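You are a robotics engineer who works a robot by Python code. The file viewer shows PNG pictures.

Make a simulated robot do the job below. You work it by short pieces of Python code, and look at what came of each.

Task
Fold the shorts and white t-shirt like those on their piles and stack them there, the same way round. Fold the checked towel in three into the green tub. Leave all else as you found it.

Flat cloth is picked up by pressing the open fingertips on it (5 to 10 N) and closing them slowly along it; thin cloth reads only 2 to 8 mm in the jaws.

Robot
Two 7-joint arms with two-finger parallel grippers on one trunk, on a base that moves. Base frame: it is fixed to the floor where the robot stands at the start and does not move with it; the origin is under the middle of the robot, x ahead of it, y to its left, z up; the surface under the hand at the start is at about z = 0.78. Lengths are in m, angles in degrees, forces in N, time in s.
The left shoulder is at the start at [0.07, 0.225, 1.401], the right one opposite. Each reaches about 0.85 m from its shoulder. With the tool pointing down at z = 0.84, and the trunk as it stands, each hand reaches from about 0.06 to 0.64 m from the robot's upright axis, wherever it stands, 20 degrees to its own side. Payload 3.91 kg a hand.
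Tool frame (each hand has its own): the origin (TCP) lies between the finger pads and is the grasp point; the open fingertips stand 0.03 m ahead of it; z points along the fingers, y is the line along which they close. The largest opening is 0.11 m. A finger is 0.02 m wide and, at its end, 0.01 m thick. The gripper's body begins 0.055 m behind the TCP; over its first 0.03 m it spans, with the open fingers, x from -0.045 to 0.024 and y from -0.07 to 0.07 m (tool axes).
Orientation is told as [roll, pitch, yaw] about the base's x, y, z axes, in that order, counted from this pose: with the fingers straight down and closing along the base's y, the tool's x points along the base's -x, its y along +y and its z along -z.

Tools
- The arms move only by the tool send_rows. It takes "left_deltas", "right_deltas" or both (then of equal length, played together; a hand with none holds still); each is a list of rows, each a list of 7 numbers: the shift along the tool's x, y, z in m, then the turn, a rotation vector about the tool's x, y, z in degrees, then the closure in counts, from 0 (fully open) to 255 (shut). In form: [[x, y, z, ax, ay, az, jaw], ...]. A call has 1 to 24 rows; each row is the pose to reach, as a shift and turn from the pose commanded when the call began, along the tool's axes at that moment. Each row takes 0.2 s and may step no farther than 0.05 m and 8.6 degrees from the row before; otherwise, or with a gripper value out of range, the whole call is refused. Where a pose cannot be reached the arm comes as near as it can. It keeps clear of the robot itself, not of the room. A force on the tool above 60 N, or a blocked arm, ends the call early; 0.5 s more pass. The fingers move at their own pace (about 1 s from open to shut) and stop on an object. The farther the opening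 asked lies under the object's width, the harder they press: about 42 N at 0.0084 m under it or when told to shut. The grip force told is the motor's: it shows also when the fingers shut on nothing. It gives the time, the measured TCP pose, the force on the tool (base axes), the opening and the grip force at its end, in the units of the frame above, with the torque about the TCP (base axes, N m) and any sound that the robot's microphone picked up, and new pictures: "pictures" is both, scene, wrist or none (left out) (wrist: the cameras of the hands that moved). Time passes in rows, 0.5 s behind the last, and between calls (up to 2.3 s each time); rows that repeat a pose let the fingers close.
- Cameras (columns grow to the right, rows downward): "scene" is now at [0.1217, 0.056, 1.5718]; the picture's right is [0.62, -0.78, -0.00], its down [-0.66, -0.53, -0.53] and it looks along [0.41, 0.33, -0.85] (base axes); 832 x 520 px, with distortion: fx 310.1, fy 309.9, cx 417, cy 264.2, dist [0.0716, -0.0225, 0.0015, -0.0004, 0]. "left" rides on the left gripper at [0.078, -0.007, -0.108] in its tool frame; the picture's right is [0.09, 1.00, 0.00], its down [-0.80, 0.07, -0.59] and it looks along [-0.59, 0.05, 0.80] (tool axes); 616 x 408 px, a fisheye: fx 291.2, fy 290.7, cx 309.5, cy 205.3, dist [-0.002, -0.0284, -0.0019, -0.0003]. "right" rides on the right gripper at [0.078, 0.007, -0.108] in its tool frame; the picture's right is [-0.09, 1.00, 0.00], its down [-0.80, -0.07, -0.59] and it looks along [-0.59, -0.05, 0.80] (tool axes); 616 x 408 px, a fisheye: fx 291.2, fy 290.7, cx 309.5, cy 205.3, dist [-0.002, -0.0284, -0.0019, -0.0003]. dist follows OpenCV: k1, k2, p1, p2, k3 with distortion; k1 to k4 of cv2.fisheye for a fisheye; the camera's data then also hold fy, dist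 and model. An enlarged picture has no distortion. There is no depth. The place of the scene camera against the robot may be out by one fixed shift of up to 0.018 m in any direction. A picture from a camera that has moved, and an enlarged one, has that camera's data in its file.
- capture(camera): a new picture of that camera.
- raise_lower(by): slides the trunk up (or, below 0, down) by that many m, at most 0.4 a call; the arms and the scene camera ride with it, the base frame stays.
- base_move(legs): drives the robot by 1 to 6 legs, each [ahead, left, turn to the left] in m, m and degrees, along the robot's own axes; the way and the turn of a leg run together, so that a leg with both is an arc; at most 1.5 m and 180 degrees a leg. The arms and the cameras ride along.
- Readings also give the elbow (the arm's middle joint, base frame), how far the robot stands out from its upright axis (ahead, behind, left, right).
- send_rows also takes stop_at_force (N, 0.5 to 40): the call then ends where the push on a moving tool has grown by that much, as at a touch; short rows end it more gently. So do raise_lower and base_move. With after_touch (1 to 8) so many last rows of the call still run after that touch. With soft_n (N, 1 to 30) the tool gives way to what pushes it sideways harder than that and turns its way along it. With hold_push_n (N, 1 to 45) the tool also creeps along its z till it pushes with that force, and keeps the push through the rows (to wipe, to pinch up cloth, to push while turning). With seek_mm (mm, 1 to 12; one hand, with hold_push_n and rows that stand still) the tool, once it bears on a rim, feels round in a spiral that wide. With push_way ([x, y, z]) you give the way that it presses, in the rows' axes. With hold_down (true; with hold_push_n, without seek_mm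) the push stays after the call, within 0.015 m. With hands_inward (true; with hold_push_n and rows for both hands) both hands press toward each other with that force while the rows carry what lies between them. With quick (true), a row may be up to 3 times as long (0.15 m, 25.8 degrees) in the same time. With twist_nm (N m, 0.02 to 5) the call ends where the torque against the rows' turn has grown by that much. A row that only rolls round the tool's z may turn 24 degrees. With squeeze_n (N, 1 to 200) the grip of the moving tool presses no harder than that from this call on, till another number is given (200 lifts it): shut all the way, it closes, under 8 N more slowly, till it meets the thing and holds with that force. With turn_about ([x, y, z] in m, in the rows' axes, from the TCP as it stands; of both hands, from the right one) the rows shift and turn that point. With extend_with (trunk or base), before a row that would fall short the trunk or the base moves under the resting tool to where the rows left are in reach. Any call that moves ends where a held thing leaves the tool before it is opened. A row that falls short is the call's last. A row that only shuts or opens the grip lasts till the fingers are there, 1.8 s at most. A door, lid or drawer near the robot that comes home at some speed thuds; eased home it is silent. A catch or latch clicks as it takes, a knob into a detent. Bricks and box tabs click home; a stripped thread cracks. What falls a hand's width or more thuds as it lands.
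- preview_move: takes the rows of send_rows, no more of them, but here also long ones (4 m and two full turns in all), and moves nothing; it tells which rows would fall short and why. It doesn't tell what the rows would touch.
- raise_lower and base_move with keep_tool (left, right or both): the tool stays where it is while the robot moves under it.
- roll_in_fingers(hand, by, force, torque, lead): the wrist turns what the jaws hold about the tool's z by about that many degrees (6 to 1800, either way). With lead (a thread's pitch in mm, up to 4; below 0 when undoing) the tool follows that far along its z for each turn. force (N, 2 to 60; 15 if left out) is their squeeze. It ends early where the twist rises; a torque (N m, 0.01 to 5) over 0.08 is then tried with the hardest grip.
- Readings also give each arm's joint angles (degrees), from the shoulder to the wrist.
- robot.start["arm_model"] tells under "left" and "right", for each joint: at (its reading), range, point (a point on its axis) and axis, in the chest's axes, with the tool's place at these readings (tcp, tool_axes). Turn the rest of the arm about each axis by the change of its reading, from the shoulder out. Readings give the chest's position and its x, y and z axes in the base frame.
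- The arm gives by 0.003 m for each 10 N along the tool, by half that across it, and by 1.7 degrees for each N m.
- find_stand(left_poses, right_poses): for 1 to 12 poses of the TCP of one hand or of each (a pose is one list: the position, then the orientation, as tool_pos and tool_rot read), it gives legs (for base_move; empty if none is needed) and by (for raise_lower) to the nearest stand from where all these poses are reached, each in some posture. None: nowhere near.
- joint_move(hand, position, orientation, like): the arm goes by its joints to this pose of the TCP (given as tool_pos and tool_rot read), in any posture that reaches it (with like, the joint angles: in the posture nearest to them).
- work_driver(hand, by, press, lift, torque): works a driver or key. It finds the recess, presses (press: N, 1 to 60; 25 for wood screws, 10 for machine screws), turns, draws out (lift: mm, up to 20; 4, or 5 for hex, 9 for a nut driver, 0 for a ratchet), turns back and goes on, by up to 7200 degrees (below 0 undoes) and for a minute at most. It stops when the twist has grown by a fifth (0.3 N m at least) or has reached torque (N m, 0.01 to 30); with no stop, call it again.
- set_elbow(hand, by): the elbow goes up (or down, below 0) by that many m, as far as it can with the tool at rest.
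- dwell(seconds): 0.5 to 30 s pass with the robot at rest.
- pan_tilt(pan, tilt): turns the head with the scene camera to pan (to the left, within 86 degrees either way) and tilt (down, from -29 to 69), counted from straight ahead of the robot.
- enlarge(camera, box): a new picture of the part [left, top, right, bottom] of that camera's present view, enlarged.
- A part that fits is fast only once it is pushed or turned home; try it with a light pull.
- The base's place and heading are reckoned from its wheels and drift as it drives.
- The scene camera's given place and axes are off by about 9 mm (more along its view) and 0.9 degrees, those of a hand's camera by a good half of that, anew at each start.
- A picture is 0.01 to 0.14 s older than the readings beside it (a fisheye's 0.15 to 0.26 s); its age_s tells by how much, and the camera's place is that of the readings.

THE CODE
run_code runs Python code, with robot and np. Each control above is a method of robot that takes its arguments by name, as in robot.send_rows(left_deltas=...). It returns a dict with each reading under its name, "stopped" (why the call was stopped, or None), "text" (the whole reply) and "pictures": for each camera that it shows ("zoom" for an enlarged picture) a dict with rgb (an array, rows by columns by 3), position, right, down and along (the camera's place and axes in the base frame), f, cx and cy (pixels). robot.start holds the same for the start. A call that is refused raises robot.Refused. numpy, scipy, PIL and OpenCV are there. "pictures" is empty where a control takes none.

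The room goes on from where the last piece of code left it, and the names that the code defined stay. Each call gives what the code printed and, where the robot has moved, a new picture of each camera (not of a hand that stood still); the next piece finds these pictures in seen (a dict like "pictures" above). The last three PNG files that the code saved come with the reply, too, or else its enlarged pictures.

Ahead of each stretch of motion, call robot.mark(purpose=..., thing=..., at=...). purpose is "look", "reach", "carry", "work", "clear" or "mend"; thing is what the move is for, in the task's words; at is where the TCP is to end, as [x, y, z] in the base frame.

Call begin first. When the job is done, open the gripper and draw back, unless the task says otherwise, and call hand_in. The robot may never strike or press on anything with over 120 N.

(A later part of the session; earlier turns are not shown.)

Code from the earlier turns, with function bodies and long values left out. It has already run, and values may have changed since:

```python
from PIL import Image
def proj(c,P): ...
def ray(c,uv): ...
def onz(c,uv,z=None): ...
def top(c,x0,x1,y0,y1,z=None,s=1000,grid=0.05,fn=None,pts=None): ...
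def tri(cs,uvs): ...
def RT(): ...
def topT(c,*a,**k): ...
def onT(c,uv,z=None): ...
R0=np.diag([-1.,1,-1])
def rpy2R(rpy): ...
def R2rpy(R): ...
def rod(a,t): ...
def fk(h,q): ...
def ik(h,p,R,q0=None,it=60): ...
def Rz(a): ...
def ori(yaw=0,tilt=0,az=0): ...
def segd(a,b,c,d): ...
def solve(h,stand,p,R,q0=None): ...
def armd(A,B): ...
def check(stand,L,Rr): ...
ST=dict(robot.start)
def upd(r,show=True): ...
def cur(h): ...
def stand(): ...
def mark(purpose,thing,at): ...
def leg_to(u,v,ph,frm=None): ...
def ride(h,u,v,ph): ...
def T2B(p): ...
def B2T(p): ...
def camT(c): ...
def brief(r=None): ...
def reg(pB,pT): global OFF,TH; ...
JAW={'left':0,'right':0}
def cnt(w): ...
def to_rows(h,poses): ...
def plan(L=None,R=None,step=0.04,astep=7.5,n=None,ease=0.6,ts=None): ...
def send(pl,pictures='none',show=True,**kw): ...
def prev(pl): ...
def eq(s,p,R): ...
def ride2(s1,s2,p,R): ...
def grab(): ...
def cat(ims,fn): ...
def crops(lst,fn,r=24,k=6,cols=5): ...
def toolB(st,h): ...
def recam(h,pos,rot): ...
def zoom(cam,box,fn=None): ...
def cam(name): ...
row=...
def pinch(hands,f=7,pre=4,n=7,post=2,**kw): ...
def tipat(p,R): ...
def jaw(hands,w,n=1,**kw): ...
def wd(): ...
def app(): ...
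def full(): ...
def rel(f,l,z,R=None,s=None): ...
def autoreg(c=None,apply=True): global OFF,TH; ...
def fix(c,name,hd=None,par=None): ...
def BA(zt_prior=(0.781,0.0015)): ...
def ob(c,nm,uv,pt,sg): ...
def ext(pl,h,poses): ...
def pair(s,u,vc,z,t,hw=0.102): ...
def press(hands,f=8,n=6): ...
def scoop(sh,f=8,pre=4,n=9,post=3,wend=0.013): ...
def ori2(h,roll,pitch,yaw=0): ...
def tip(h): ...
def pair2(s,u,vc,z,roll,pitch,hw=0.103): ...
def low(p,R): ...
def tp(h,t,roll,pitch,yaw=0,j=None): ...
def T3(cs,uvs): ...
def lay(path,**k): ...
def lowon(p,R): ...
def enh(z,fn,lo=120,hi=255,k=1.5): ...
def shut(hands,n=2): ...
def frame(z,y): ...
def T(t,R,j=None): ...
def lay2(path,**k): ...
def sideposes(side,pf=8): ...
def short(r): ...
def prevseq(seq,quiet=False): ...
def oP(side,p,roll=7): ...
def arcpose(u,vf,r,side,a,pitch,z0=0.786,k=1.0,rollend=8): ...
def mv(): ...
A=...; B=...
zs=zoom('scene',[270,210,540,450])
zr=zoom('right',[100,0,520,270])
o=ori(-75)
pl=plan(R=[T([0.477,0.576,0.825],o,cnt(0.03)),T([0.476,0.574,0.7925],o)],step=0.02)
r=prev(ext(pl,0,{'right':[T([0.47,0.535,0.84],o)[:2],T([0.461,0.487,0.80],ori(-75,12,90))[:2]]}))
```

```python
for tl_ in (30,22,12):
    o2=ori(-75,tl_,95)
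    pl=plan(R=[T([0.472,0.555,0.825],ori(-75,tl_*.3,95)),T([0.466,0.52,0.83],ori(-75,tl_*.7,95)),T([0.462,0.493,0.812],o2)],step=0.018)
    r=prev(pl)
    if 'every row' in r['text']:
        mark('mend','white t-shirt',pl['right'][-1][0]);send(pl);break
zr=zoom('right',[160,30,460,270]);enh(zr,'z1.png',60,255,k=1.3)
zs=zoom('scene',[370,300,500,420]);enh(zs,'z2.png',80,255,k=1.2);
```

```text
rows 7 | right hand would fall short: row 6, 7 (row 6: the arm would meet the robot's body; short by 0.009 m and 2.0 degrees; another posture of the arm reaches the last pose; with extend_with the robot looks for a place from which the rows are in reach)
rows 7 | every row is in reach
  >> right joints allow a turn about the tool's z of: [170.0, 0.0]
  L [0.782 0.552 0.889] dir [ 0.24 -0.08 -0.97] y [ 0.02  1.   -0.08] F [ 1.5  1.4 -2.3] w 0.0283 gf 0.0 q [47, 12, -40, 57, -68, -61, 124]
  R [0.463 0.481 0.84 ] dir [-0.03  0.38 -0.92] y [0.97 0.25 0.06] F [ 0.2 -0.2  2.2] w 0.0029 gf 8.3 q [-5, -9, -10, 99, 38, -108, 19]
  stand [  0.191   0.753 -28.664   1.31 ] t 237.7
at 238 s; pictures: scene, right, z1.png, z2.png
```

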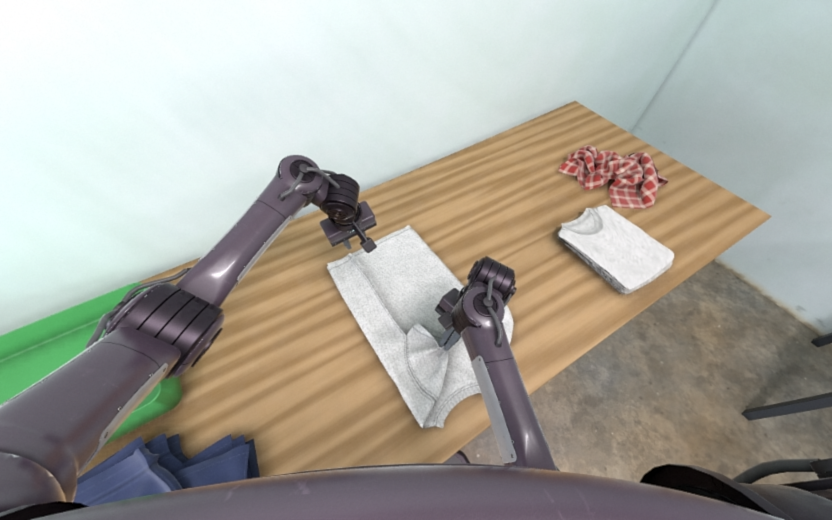

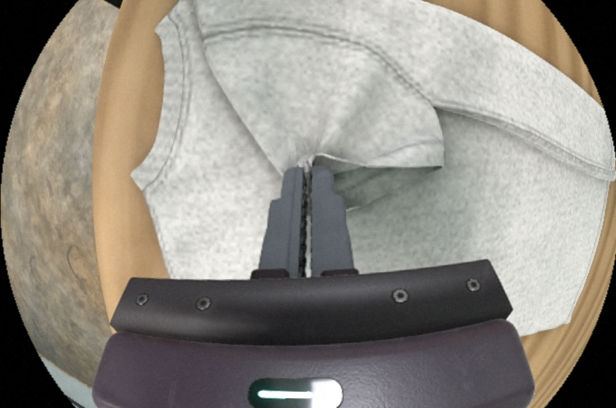

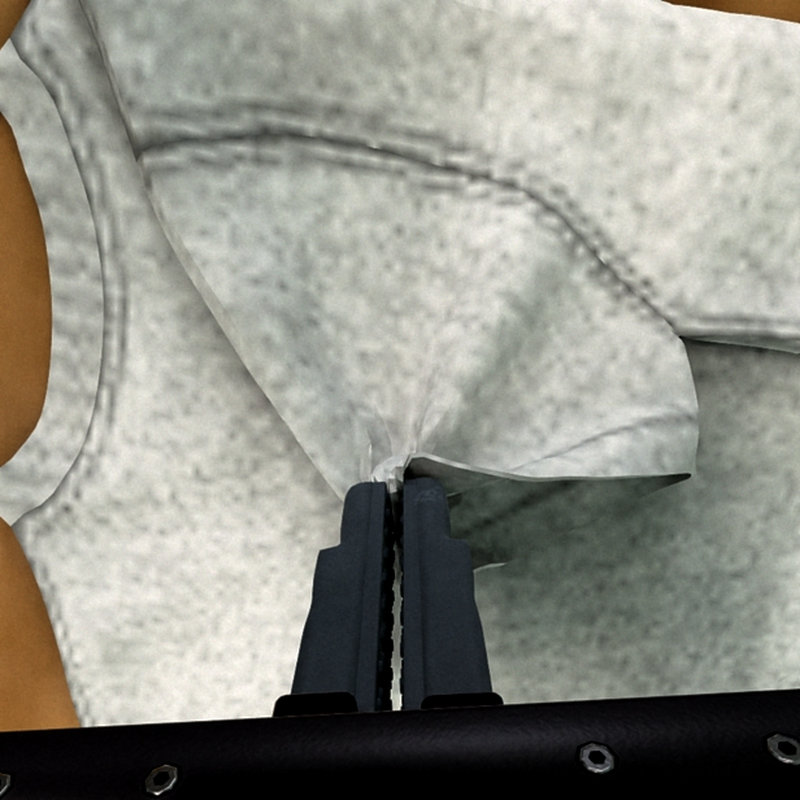

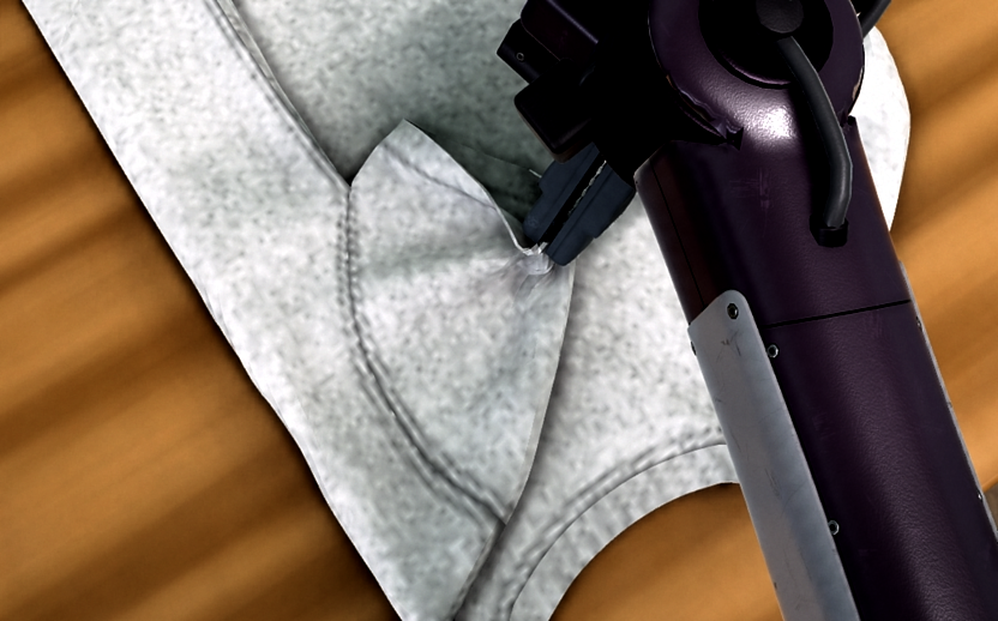

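```python
import inspect
brief()
print(stand())
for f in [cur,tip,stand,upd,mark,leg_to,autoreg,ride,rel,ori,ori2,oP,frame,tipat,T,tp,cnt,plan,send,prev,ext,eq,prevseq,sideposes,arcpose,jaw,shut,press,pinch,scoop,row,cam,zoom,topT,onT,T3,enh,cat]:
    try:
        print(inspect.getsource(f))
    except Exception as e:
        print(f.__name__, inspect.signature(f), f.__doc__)
```

```text
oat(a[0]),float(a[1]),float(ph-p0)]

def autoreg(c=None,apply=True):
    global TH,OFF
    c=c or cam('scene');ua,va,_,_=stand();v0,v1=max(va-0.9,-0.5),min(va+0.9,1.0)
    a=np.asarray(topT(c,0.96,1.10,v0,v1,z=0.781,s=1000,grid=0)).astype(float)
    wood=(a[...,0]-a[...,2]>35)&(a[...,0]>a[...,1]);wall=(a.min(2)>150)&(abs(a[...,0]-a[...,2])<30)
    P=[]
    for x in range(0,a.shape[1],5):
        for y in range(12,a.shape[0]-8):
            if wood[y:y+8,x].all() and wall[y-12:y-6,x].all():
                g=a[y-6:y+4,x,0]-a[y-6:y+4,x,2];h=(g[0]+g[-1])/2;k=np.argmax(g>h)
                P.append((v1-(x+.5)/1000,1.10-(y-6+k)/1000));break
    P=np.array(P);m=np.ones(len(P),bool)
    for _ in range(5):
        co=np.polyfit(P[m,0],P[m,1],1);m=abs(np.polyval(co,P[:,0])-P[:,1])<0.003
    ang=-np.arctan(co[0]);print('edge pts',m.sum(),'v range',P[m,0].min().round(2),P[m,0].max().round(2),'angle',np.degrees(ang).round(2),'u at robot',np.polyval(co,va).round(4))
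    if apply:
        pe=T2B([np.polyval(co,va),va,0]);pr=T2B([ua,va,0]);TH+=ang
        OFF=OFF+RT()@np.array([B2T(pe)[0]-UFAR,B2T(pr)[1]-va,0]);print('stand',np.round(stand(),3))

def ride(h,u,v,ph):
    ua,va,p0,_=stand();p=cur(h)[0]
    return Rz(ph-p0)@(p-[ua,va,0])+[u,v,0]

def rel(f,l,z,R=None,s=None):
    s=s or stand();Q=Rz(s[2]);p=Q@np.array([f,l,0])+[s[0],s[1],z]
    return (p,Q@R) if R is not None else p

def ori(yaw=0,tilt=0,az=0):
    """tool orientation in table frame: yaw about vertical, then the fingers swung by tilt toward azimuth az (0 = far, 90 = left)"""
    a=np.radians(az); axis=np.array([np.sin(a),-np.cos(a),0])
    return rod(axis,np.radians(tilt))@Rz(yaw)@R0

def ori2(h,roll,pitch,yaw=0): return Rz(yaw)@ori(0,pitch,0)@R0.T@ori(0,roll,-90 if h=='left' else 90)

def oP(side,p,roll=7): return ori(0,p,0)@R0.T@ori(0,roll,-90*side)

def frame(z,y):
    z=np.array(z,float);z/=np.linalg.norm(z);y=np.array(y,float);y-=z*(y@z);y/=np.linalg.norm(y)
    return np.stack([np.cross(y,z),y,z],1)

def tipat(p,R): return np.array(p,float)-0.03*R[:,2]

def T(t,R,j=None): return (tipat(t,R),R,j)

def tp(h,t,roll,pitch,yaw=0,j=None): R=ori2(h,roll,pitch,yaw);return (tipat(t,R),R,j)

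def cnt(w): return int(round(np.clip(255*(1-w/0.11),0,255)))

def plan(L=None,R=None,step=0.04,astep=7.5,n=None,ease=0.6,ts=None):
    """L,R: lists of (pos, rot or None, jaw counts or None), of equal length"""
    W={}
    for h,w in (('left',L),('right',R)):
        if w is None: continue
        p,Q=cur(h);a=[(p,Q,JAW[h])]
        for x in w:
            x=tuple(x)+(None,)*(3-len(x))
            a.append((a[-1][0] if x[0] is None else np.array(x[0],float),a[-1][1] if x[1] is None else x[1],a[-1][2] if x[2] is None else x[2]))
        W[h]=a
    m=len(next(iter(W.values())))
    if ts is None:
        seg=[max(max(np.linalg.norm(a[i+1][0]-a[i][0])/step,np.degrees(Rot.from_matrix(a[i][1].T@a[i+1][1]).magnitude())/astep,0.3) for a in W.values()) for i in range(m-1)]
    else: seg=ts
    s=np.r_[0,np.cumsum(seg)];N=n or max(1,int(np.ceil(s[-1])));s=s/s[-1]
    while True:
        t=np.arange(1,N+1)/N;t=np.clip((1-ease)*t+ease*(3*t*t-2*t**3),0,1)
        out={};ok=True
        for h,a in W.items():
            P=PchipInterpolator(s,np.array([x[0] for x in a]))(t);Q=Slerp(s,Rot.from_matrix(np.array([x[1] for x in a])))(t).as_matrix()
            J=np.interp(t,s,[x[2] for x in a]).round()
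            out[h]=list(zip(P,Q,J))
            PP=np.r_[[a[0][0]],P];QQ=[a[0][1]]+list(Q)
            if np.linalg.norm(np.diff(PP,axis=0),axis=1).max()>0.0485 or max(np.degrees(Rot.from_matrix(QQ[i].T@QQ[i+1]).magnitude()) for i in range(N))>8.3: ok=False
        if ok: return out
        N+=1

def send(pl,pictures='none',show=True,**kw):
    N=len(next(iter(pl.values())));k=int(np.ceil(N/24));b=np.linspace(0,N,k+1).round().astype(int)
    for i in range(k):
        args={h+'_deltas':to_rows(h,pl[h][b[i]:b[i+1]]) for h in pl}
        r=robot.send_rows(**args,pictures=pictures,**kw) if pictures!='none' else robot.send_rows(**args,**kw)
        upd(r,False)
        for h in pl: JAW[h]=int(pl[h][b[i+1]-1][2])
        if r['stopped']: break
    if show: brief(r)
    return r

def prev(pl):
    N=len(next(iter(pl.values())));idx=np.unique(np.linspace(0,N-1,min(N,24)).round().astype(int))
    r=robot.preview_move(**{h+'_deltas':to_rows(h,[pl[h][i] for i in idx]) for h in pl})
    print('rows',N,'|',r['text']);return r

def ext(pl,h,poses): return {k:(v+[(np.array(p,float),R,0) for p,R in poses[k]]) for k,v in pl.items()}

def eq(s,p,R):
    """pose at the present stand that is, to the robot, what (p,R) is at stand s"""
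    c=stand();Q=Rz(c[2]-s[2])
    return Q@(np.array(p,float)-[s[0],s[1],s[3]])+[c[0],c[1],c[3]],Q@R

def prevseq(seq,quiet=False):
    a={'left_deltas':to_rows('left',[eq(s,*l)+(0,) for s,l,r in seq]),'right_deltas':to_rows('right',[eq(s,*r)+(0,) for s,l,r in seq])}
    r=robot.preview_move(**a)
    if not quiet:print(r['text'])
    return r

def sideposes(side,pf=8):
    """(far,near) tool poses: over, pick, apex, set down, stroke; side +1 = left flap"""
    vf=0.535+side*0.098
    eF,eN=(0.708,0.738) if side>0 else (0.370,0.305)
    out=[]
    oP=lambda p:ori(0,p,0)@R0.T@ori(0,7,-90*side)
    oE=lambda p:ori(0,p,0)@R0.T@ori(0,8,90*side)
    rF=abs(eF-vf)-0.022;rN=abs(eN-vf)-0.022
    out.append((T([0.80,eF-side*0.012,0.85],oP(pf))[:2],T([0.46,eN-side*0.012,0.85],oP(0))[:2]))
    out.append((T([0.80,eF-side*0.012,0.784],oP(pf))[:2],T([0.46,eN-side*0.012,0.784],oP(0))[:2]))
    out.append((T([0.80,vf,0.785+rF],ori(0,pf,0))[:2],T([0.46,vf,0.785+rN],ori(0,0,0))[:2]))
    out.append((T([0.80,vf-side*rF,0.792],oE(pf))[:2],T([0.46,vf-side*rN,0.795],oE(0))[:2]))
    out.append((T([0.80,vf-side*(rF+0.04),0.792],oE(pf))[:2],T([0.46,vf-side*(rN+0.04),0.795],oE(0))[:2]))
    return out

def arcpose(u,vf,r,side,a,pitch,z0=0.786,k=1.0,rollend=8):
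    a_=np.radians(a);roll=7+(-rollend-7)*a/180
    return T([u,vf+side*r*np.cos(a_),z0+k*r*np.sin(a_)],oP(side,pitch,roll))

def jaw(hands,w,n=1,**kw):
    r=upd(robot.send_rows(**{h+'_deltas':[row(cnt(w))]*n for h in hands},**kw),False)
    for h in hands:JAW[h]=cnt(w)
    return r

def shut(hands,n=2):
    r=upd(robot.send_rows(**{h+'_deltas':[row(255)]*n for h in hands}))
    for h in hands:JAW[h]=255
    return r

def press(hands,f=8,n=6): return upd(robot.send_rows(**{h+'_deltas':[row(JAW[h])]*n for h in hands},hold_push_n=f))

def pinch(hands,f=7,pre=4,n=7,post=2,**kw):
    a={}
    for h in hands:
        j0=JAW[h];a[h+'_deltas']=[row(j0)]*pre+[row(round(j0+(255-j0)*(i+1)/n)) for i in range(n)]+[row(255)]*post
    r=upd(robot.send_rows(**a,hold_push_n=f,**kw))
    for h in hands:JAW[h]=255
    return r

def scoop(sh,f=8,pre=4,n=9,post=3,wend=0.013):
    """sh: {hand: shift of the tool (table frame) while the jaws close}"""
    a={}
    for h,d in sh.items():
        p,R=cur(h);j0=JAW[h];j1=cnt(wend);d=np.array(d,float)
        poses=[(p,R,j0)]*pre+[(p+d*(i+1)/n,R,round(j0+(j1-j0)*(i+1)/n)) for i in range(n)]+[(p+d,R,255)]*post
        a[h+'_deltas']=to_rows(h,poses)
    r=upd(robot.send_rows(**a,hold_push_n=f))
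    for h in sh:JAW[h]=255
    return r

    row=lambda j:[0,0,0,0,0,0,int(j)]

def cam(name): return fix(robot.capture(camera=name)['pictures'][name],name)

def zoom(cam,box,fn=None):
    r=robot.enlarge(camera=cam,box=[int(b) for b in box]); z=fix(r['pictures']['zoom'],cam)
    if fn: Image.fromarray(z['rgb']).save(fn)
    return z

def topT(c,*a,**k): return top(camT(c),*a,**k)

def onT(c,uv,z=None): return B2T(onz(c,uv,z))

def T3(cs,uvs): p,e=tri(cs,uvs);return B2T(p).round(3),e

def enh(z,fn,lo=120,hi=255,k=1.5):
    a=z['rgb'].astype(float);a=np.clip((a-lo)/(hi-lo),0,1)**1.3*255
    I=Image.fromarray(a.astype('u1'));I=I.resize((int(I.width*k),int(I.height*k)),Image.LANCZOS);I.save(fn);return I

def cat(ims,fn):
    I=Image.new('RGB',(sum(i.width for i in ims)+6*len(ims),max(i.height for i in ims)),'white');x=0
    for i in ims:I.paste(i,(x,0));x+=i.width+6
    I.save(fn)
at 238 s; pictures: none, as the robot has not moved
```

```python
print(np.round(stand(),3), cur('left')[0].round(3),cur('right')[0].round(3),JAW)
c=cam('scene');Image.fromarray(c['rgb']).save('s.png')
topT(c,0.28,0.95,0.2,0.9,z=0.785,s=1200,fn='t.png')
z=zoom('right',[0,0,616,408],'r.png')
```

```text
[  0.191   0.753 -28.664   1.31 ] [0.782 0.552 0.889] [0.463 0.481 0.84 ] {'left': 190, 'right': 255}
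at 238 s; pictures: s.png, t.png, r.png
```

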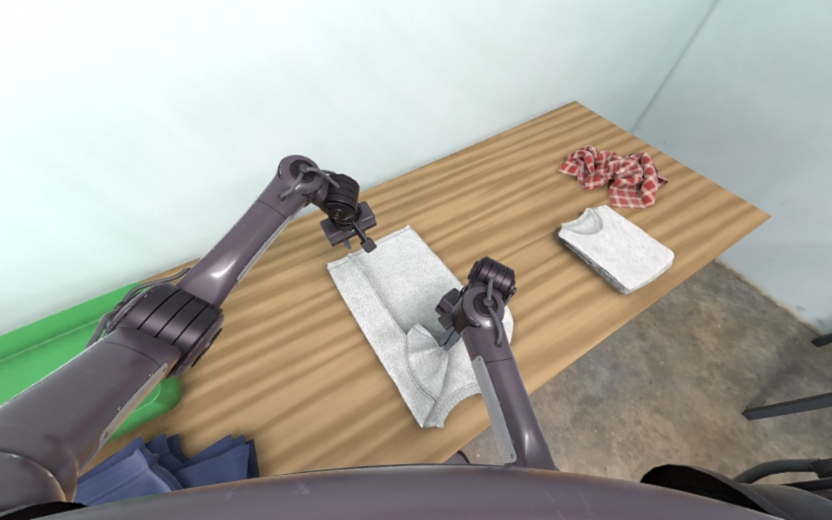

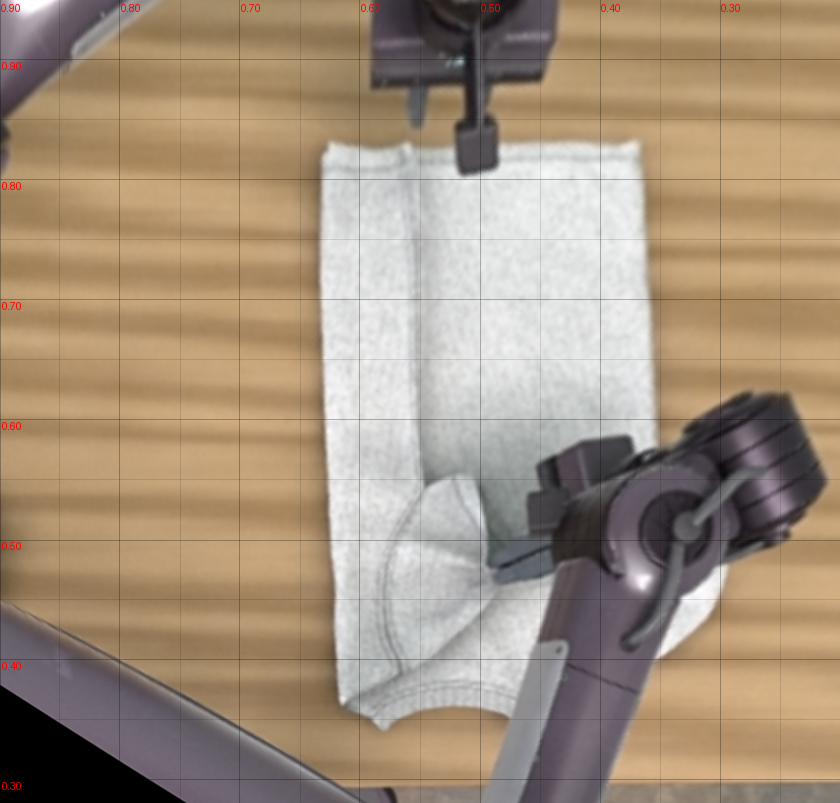

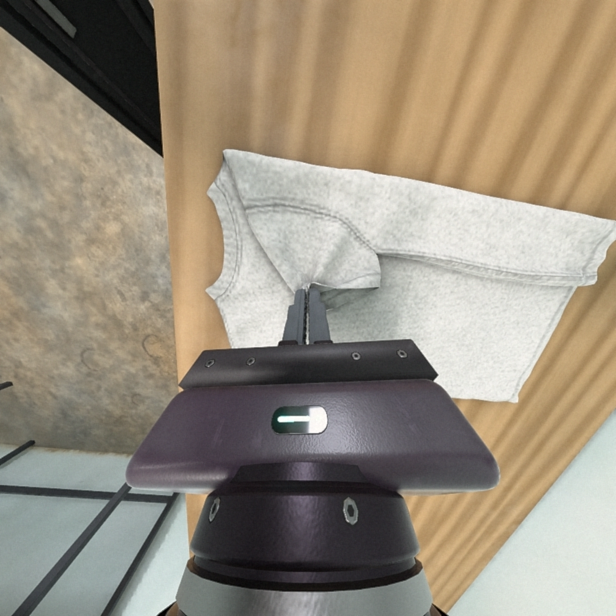

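```python
def rightseq(s,far,pF=8,pN=0,uF=0.80,uN=0.47):
    seq=[]
    rF=0.437-0.368-0.015;rN=0.43-0.305-0.02
    for a in [0,30,60,90,120,150,180]:
        F=arcpose(uF,0.437,rF,-1,a,pF)[:2];N=arcpose(uN,0.43,rN,-1,a,pN)[:2]
        seq.append((s,F,N) if far=='left' else (s,N,F))
    F=T([uF,0.437+rF+0.04,0.80],oP(-1,pF,-8))[:2];N=T([uN,0.43+rN+0.04,0.80],oP(-1,pN,-8))[:2]
    seq.append((s,F,N) if far=='left' else (s,N,F))
    return seq
for s in [(0.2,0.60,-30,1.31),(0.2,0.58,-30,1.31),(0.21,0.56,-28,1.31),(0.21,0.6,-35,1.31)]:
    for pN in (0,10):
        print(s,pN);prevseq(rightseq(s,'left',8,pN))
```

```text
(0.2, 0.6, -30, 1.31) 0
right hand would fall short: row 1, 2, 3, 4, 5 (row 1: the arm would meet the robot's body; short by 0.023 m and 73.0 degrees; another posture of the arm reaches the last pose; with extend_with the robot looks for a place from which the rows are in reach)
(0.2, 0.6, -30, 1.31) 10
right hand would fall short: row 1, 2 (row 1: the arm would meet the robot's body; short by 0.021 m and 69.0 degrees; another posture of the arm reaches the last pose; with extend_with the robot looks for a place from which the rows are in reach)
(0.2, 0.58, -30, 1.31) 0
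right hand would fall short: row 1, 2, 3, 4 (row 1: the arm would meet the robot's body; short by 0.029 m and 70.0 degrees; another posture of the arm reaches the last pose; with extend_with the robot looks for a place from which the rows are in reach)
(0.2, 0.58, -30, 1.31) 10
right hand would fall short: row 1, 2 (row 1: the arm would meet the robot's body; short by 0.028 m and 71.0 degrees; another posture of the arm reaches the last pose; with extend_with the robot looks for a place from which the rows are in reach)
(0.21, 0.56, -28, 1.31) 0
right hand would fall short: row 1, 2, 3, 4 (row 1: the arm would meet the robot's body; short by 0.039 m and 70.0 degrees; another posture of the arm reaches the last pose; with extend_with the robot looks for a place from which the rows are in reach)
(0.21, 0.56, -28, 1.31) 10
right hand would fall short: row 1 (row 1: the arm would meet the robot's body; short by 0.036 m and 64.0 degrees; another posture of the arm reaches the last pose; with extend_with the robot looks for a place from which the rows are in reach)
(0.21, 0.6, -35, 1.31) 0
right hand would fall short: row 1, 2, 3, 4, 5 (row 1: the arm would meet the robot's body; short by 0.035 m and 75.0 degrees; another posture of the arm reaches the last pose; with extend_with the robot looks for a place from which the rows are in reach)
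(0.21, 0.6, -35, 1.31) 10
right hand would fall short: row 1, 2, 3 (row 1: the arm would meet the robot's body; short by 0.033 m and 76.0 degrees; another posture of the arm reaches the last pose; with extend_with the robot looks for a place from which the rows are in reach)
at 238 s; pictures: scene
```

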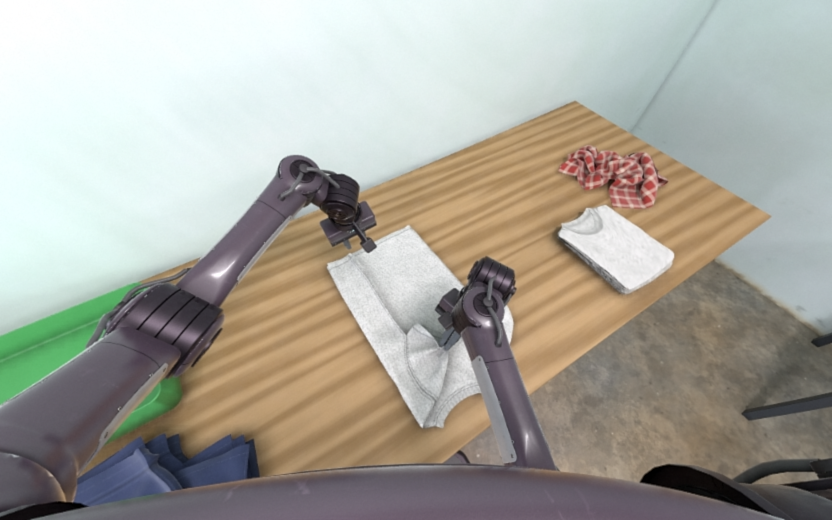

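```python
R1=cur('right')[1]
pl1=plan(R=[T([0.462,0.488,0.800],R1)],n=2)
print(tip('right'))
s2=(0.2,0.59,-29,1.31)
for pm,pe in [(25,12),(30,15),(35,20)]:
    Rm=ori(-45,pm,10)
    pl=plan(R=[T([0.462,0.488,0.800],R1),T([0.462,0.47,0.83],R1),T([0.47,0.47,0.86],Rm),T([0.47,0.48,0.86],oP(-1,pe))])
    prev(pl)
    seq=rightseq(s2,'left',8,pe)
    pl2={'right':pl['right'][::2][-12:]+[eq(s,*r)+(0,) for s,l,r in seq]}
    prev(pl2)
```

```text
[0.46210353 0.49226435 0.81215224]
rows 16 | right hand would fall short: row 7, 8, 9, 10, 11 (row 7: the arm would meet the robot's body; short by 0.003 m and 5.0 degrees; another posture of the arm reaches the last pose; with extend_with the robot looks for a place from which the rows are in reach)
rows 16 | right hand would fall short: row 4, 5, 6, 9 (row 4: the arm would meet the robot's body; short by 0.004 m and 6.0 degrees; another posture of the arm reaches the last pose; with extend_with the robot looks for a place from which the rows are in reach)
rows 17 | right hand would fall short: row 6, 7, 8, 9, 10, 11, 12, 13, 14 (row 6: the arm would meet the robot's body; short by 0.002 m and 3.0 degrees; another posture of the arm reaches the last pose; with extend_with the robot looks for a place from which the rows are in reach)
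rows 17 | right hand would fall short: row 4, 5, 6, 7, 8, 10, 11 (row 4: the arm would meet the robot's body; short by 0.007 m and 12.0 degrees; another posture of the arm reaches the last pose; with extend_with the robot looks for a place from which the rows are in reach)
rows 18 | right hand would fall short: row 6, 7, 8, 9, 10, 11, 12, 13, 14, 15, 16, 17, 18 (row 6: the arm would meet the robot's body; short by 0.006 m and 9.0 degrees; another posture of the arm reaches the last pose; with extend_with the robot looks for a place from which the rows are in reach)
rows 17 | right hand would fall short: row 4, 5, 6, 7, 8, 9, 10, 11, 12 (row 4: the arm would meet the robot's body; short by 0.01 m and 16.0 degrees; another posture of the arm reaches the last pose; with extend_with the robot looks for a place from which the rows are in reach)
at 238 s; pictures: scene
```

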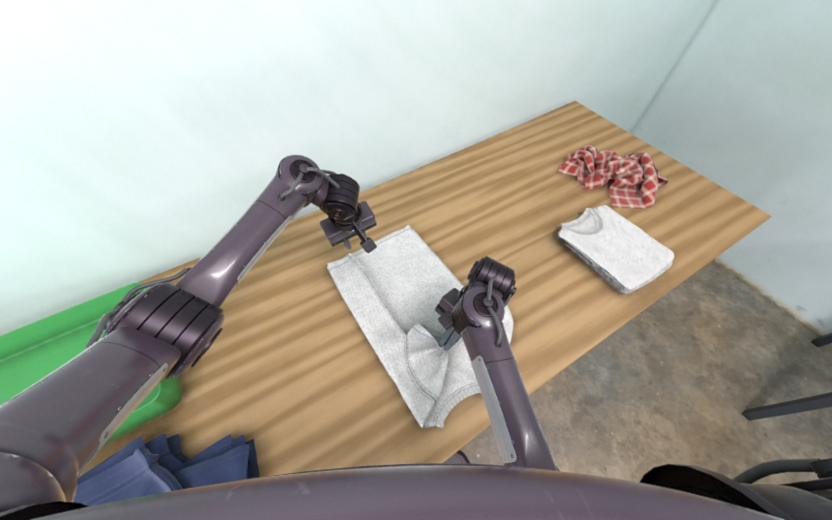

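```python
import io,contextlib
def pv(pl):
    with contextlib.redirect_stdout(io.StringIO()): r=prev(pl)
    return r['text'][:170]
print(np.round(B2T(ST['right_elbow']),3) if 'right_elbow' in ST else [k for k in ST])
for (v,z) in [(0.47,0.85),(0.40,0.85),(0.35,0.85)]:
  for u in (0.47,0.52):
    for pm,pe in [(0,0),(10,8),(18,10)]:
        Rm=ori(-40,pm,10)
        pl=plan(R=[T([0.462,0.488,0.800],R1),T([0.462,0.47,0.825],R1),T([u,(v+0.47)/2,z],Rm),T([u,v,z],oP(-1,pe))])
        print(u,v,z,pm,pe,pv(pl))
```

```text
[0.156 0.569 1.013]
0.47 0.47 0.85 0 0 right hand would fall short: row 9, 11, 12, 13, 14, 15 (row 9: the arm would meet the robot's body; short by 0.0 m and 4.0 degrees; another posture of the arm reaches the
0.47 0.47 0.85 10 8 every row is in reach
0.47 0.47 0.85 18 10 every row is in reach
0.52 0.47 0.85 0 0 right hand would fall short: row 11, 12, 13, 14, 15 (row 11: the arm would meet the robot's body; short by 0.0 m and 3.0 degrees; another posture of the arm reaches the l
0.52 0.47 0.85 10 8 every row is in reach
0.52 0.47 0.85 18 10 every row is in reach
0.47 0.4 0.85 0 0 right hand would fall short: row 9, 10, 11, 12, 13, 14, 15 (row 9: the arm would meet the robot's body; short by 0.004 m and 6.0 degrees; another posture of the arm reach
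0.47 0.4 0.85 10 8 every row is in reach
0.47 0.4 0.85 18 10 every row is in reach
0.52 0.4 0.85 0 0 right hand would fall short: row 9, 11, 12, 13, 14, 15 (row 9: the arm would meet the robot's body; short by 0.005 m and 6.0 degrees; another posture of the arm reaches t
0.52 0.4 0.85 10 8 every row is in reach
0.52 0.4 0.85 18 10 right hand would fall short: row 9 (row 9: the arm would meet the robot's body; short by 0.004 m and 6.0 degrees; another posture of the arm reaches the last pose; with e
0.47 0.35 0.85 0 0 right hand would fall short: row 9, 10, 11, 12, 13, 14, 15 (row 9: the arm would meet the robot's body; short by 0.011 m and 8.0 degrees; another posture of the arm reach
0.47 0.35 0.85 10 8 every row is in reach
0.47 0.35 0.85 18 10 right hand would fall short: row 9 (row 9: the arm would meet the robot's body; short by 0.01 m and 8.0 degrees; another posture of the arm reaches the last pose; with ex
0.52 0.35 0.85 0 0 right hand would fall short: row 9, 10, 11, 12, 13, 14, 15 (row 9: the arm would meet the robot's body; short by 0.01 m and 7.0 degrees; another posture of the arm reache
0.52 0.35 0.85 10 8 every row is in reach
0.52 0.35 0.85 18 10 right hand would fall short: row 8, 9 (row 8: the arm would meet the robot's body; short by 0.006 m and 5.0 degrees; another posture of the arm reaches the last pose; wit
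at 238 s; pictures: scene
```

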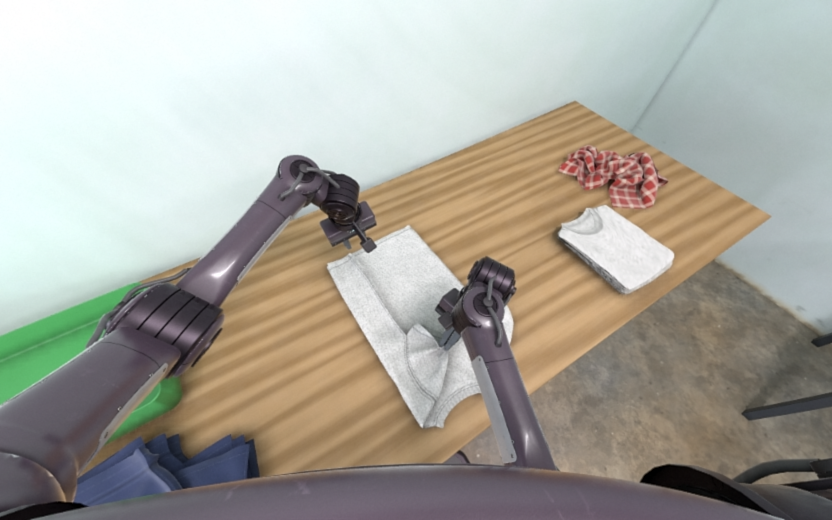

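```python
Rm=ori(-40,13,10)
way=[T([0.462,0.488,0.800],R1),T([0.462,0.47,0.825],R1),T([0.47,0.47,0.85],Rm),T([0.47,0.47,0.85],oP(-1,10))]
pl=plan(R=way)
for s2 in [(0.2,0.59,-29,1.31),(0.2,0.57,-29,1.31),(0.2,0.61,-29,1.31),(0.19,0.58,-25,1.31)]:
  for pN in (8,12):
    seq=rightseq(s2,'left',8,pN)
    pl2={'right':pl['right'][::2][-8:]+[pl['right'][-1]]+[eq(s,*r)+(0,) for s,l,r in seq]}
    n0=len(pl2['right'])-len(seq)
    pl2['left']=[cur('left')+(0,)]*n0+[eq(s,*l)+(0,) for s,l,r in seq]
    print(s2,pN,n0,pv(pl2))
```

```text
(0.2, 0.59, -29, 1.31) 8 9 right hand would fall short: row 13 (row 13: the arm would meet the robot's body; short by 0.053 m and 2.0 degrees; another posture of the arm reaches the last pose; with
(0.2, 0.59, -29, 1.31) 12 9 every row is in reach
(0.2, 0.57, -29, 1.31) 8 9 every row is in reach
(0.2, 0.57, -29, 1.31) 12 9 every row is in reach
(0.2, 0.61, -29, 1.31) 8 9 right hand would fall short: row 13, 14 (row 13: the arm would meet the robot's body; short by 0.056 m and 2.0 degrees; another posture of the arm reaches the last pose; 
(0.2, 0.61, -29, 1.31) 12 9 right hand would fall short: row 10 (row 10: the arm would meet the robot's body; short by 0.037 m and 1.0 degrees; another posture of the arm reaches the last pose; with
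(0.19, 0.58, -25, 1.31) 8 9 every row is in reach
(0.19, 0.58, -25, 1.31) 12 9 every row is in reach
at 238 s; pictures: scene
```

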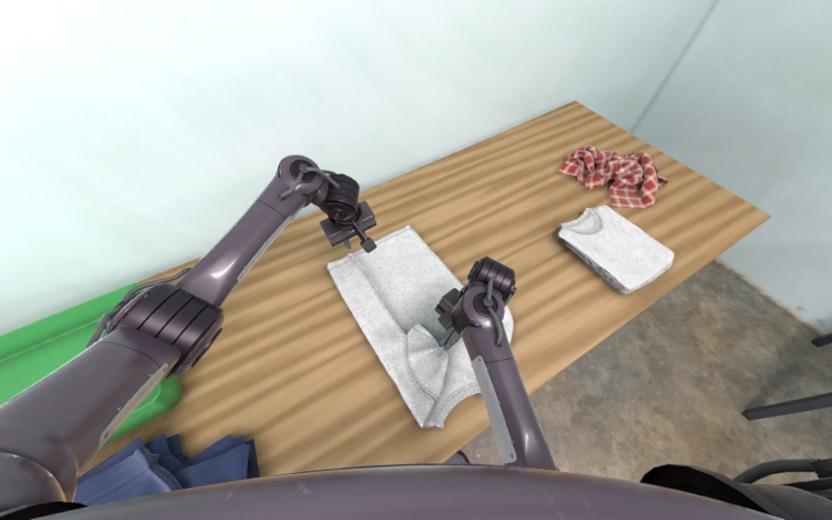

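```python
mark('work','white t-shirt',tipat([0.462,0.488,0.800],R1))
send(plan(R=[T([0.462,0.488,0.800],R1)],n=2),show=False)
mark('clear','white t-shirt',tipat([0.47,0.47,0.85],oP(-1,10)))
jaw(['right'],0.03)
pl=plan(R=[T([0.462,0.47,0.825],R1),T([0.47,0.47,0.85],Rm),T([0.47,0.47,0.855],oP(-1,10),cnt(0.046))])
print(pv(pl))
send(pl)
mark('reach','white t-shirt',ride('right',0.195,0.575,-27))
upd(robot.base_move(legs=[leg_to(0.195,0.575,-27)]))
autoreg()
c=cam('scene');Image.fromarray(c['rgb']).save('s.png')
topT(c,0.28,0.95,0.2,0.9,z=0.785,s=1200,fn='t.png')
z=zoom('right',[0,0,616,408],'r.png')
```

```text
every row is in reach
STOPPED: stopped in row 2 (right hand): the arm was blocked (arm near the robot's body); the commanded pose is now the measured one
  >> right joints allow a turn about the tool's z of: [180.0, 0.0]
  >> stops so far: 1
  >> stopped in row 2 (right hand): the arm was blocked (arm near the robot's body); the commanded pose is now the measured one
  L [0.782 0.552 0.889] dir [ 0.24 -0.09 -0.97] y [ 0.02  1.   -0.08] F [ 2.1  1.6 -2. ] w 0.0283 gf 0.0 q [47, 12, -40, 57, -68, -61, 124]
  R [0.462 0.477 0.829] dir [-0.04  0.38 -0.93] y [0.97 0.25 0.06] F [-0.3  0.3  1.3] w 0.0298 gf 0.1 q [-5, -9, -10, 97, 41, -106, 16]
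  stand [  0.191   0.753 -28.664   1.31 ] t 240.2
  >> stops so far: 1
  L [0.792 0.39  0.889] dir [ 0.24 -0.08 -0.97] y [-0.01  1.   -0.08] F [ 0.7  1.  -2.2] w 0.0283 gf 0.1 q [47, 12, -40, 57, -68, -61, 124]
  R [0.474 0.305 0.829] dir [-0.04  0.38 -0.93] y [0.96 0.27 0.06] F [-1.  -0.5  0.3] w 0.0298 gf 0.0 q [-5, -9, -10, 97, 41, -106, 15]
  stand [  0.19    0.576 -27.264   1.31 ] t 242.3
edge pts 185 v range -0.32 1.0 angle 0.1 u at robot 1.0342
stand [  0.188   0.576 -27.361   1.31 ]
at 243 s; pictures: scene, right, left, s.png, t.png, r.png
```

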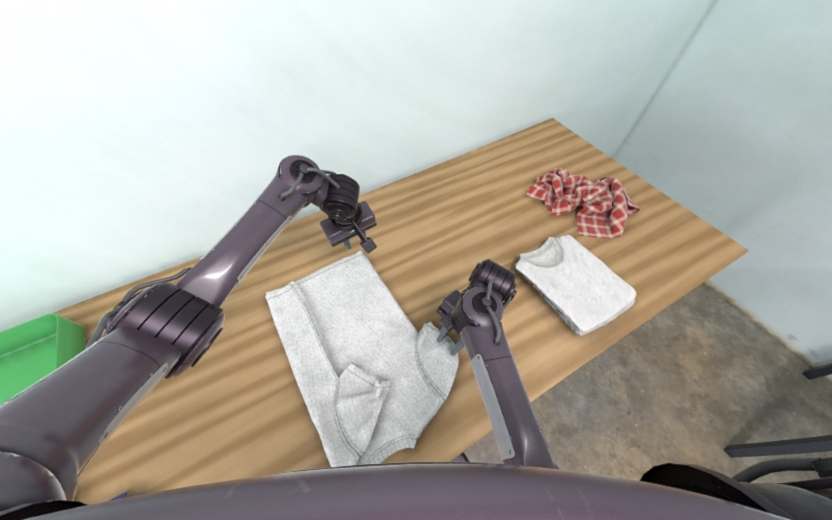

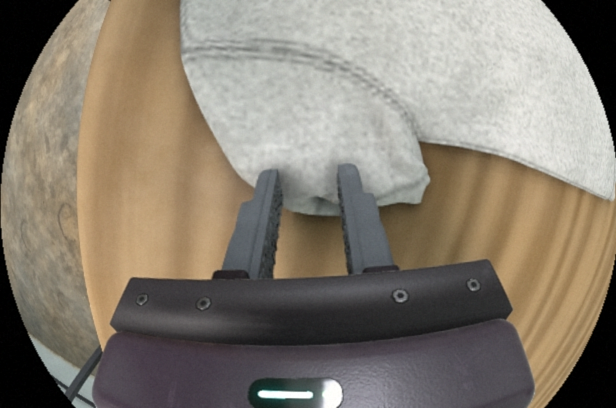

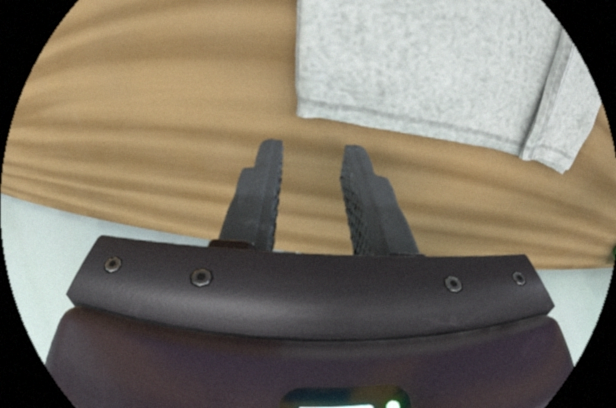

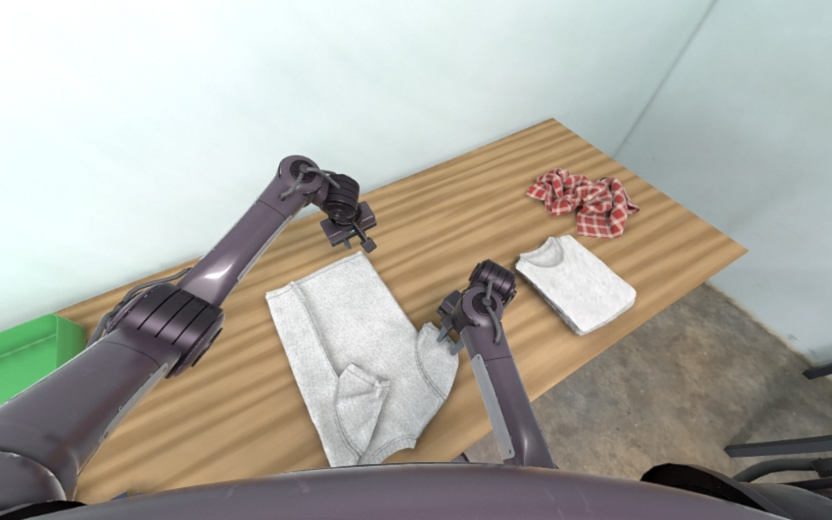

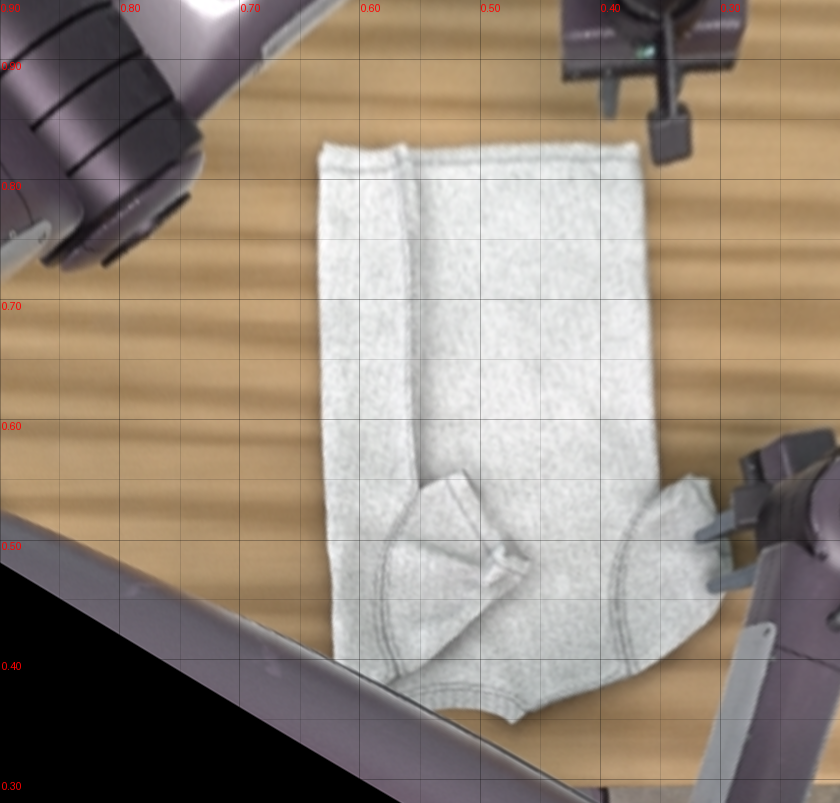

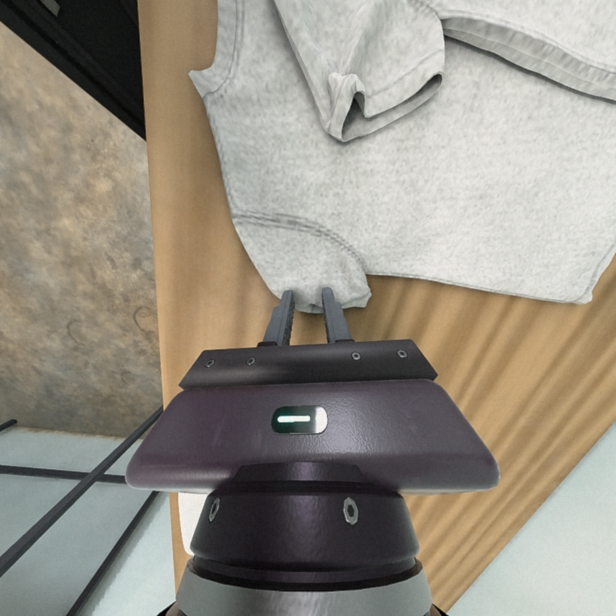

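```python
zl=zoom('left',[100,0,616,300],'l.png');zr=zoom('right',[150,60,470,272],'r.png')
I1=topT(cam('left'),0.70,0.86,0.30,0.46,z=0.783,s=4000);I2=topT(cam('right'),0.36,0.60,0.25,0.46,z=0.785,s=2667)
cat([I1,I2],'t.png')
print(B2T(ST['right_elbow']).round(3),B2T(ST['left_elbow']).round(3))
```

```text
[0.166 0.388 1.014] [0.579 0.681 1.12 ]
at 243 s; pictures: l.png, r.png, t.png
```

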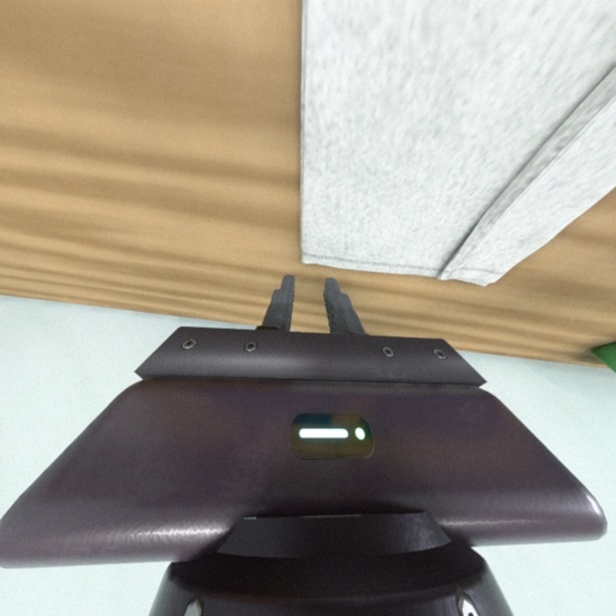

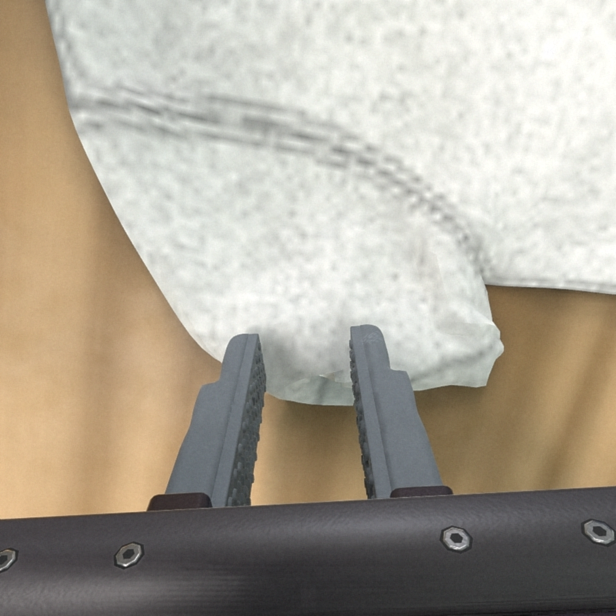

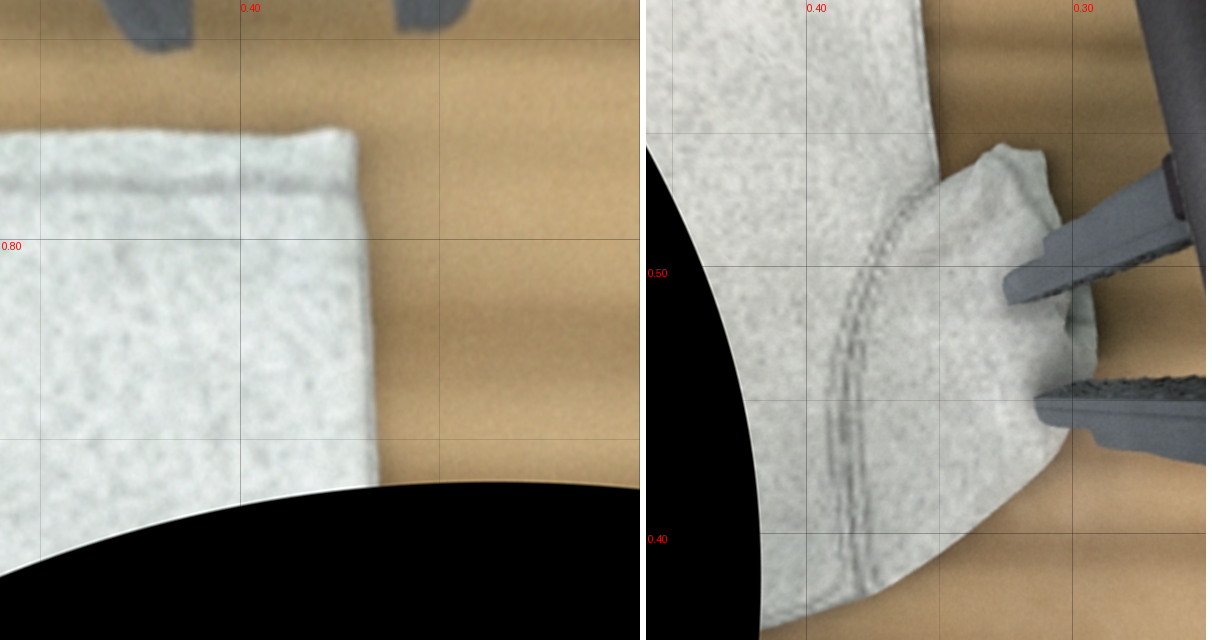

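```python
pF,pN=10,11
tF=[0.80,0.381,0.792];tN=[0.462,0.307,0.794]
pl=plan(L=[T([0.80,0.385,0.85],oP(-1,pF,0),cnt(0.038)),T([0.80,0.381,0.825],oP(-1,pF)),T(tF,oP(-1,pF))],
        R=[T([0.472,0.305,0.83],ori(-65,10,10),cnt(0.04)),T([0.464,0.307,0.83],oP(-1,pN)),T(tN,oP(-1,pN))])
print(pv(pl))
seq=rightseq(stand(),'left',pF,pN,0.80,0.462)
pl2={'left':pl['left']+[l+(0,) for s,l,r in seq],'right':pl['right']+[r+(0,) for s,l,r in seq]}
print(len(pl2['left']),pv(pl2))
print([ (p+0.03*R[:,2]).round(3) for p,R,j in pl['right']])
```

```text
right hand would fall short: row 16 (row 16: the arm would meet the robot's body; short by 0.02 m and 0.0 degrees; another posture of the arm reaches the last pose; with 
24 right hand would fall short: row 16 (row 16: the arm would meet the robot's body; short by 0.02 m and 0.0 degrees; another posture of the arm reaches the last pose; with 
[array([0.47 , 0.315, 0.806]), array([0.471, 0.313, 0.812]), array([0.471, 0.31 , 0.82 ]), array([0.471, 0.308, 0.827]), array([0.472, 0.305, 0.83 ]), array([0.471, 0.305, 0.83 ]), array([0.47 , 0.305, 0.83 ]), array([0.47 , 0.306, 0.83 ]), array([0.469, 0.306, 0.83 ]), array([0.468, 0.306, 0.83 ]), array([0.467, 0.306, 0.83 ]), array([0.466, 0.307, 0.83 ]), array([0.465, 0.307, 0.83 ]), array([0.464, 0.307, 0.83 ]), array([0.463, 0.307, 0.815]), array([0.462, 0.307, 0.794])]
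at 243 s; pictures: scene
```

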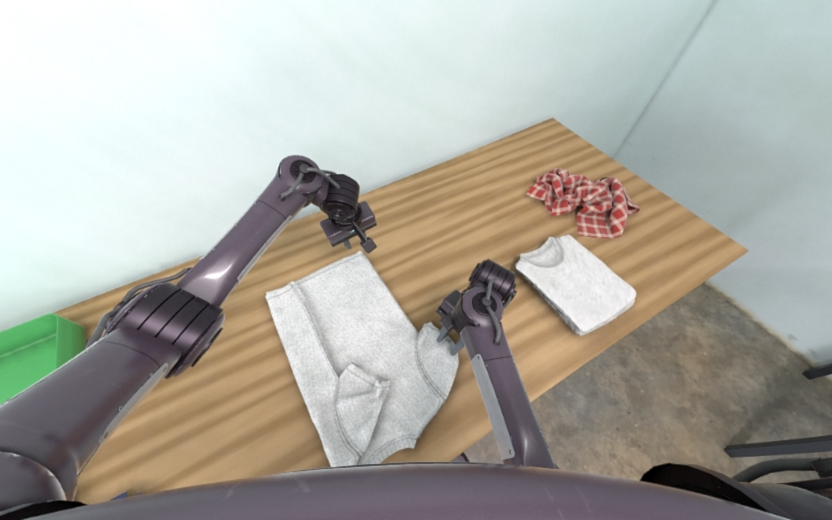

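```python
mark('reach','white t-shirt',tipat(tN,oP(-1,pN)))
upd(robot.set_elbow(hand='right',by=0.03))
print(B2T(ST['right_elbow']).round(3))
pl=plan(L=[T([0.80,0.385,0.85],oP(-1,pF,0),cnt(0.038)),T([0.80,0.381,0.825],oP(-1,pF)),T(tF,oP(-1,pF))],
        R=[T([0.472,0.305,0.83],ori(-60,12,20),cnt(0.04)),T([0.464,0.307,0.825],oP(-1,pN)),T(tN,oP(-1,pN))])
seq=rightseq(stand(),'left',pF,pN,0.80,0.462)
pl2={'left':pl['left']+[l+(0,) for s,l,r in seq],'right':pl['right']+[r+(0,) for s,l,r in seq]}
print(len(pl2['left']),pv(pl2))
```

```text
>> right hand out of reach, approached as far as the arm can: row 1
  >> stops so far: 1
  L [0.789 0.389 0.889] dir [ 0.24 -0.08 -0.97] y [-0.01  1.   -0.08] F [ 1.1  1.1 -2.4] w 0.0283 gf 0.0 q [47, 12, -40, 57, -68, -61, 124]
  R [0.472 0.305 0.829] dir [-0.04  0.38 -0.93] y [0.96 0.27 0.06] F [-1.  -0.7  0.2] w 0.0298 gf 0.1 q [-5, -9, -10, 97, 41, -106, 16]
  stand [  0.188   0.576 -27.261   1.31 ] t 243.0
[0.166 0.388 1.014]
23 right hand would fall short: row 15 (row 15: the arm would meet the robot's body; short by 0.019 m and 0.0 degrees; another posture of the arm reaches the last pose; with
at 243 s; pictures: scene
```

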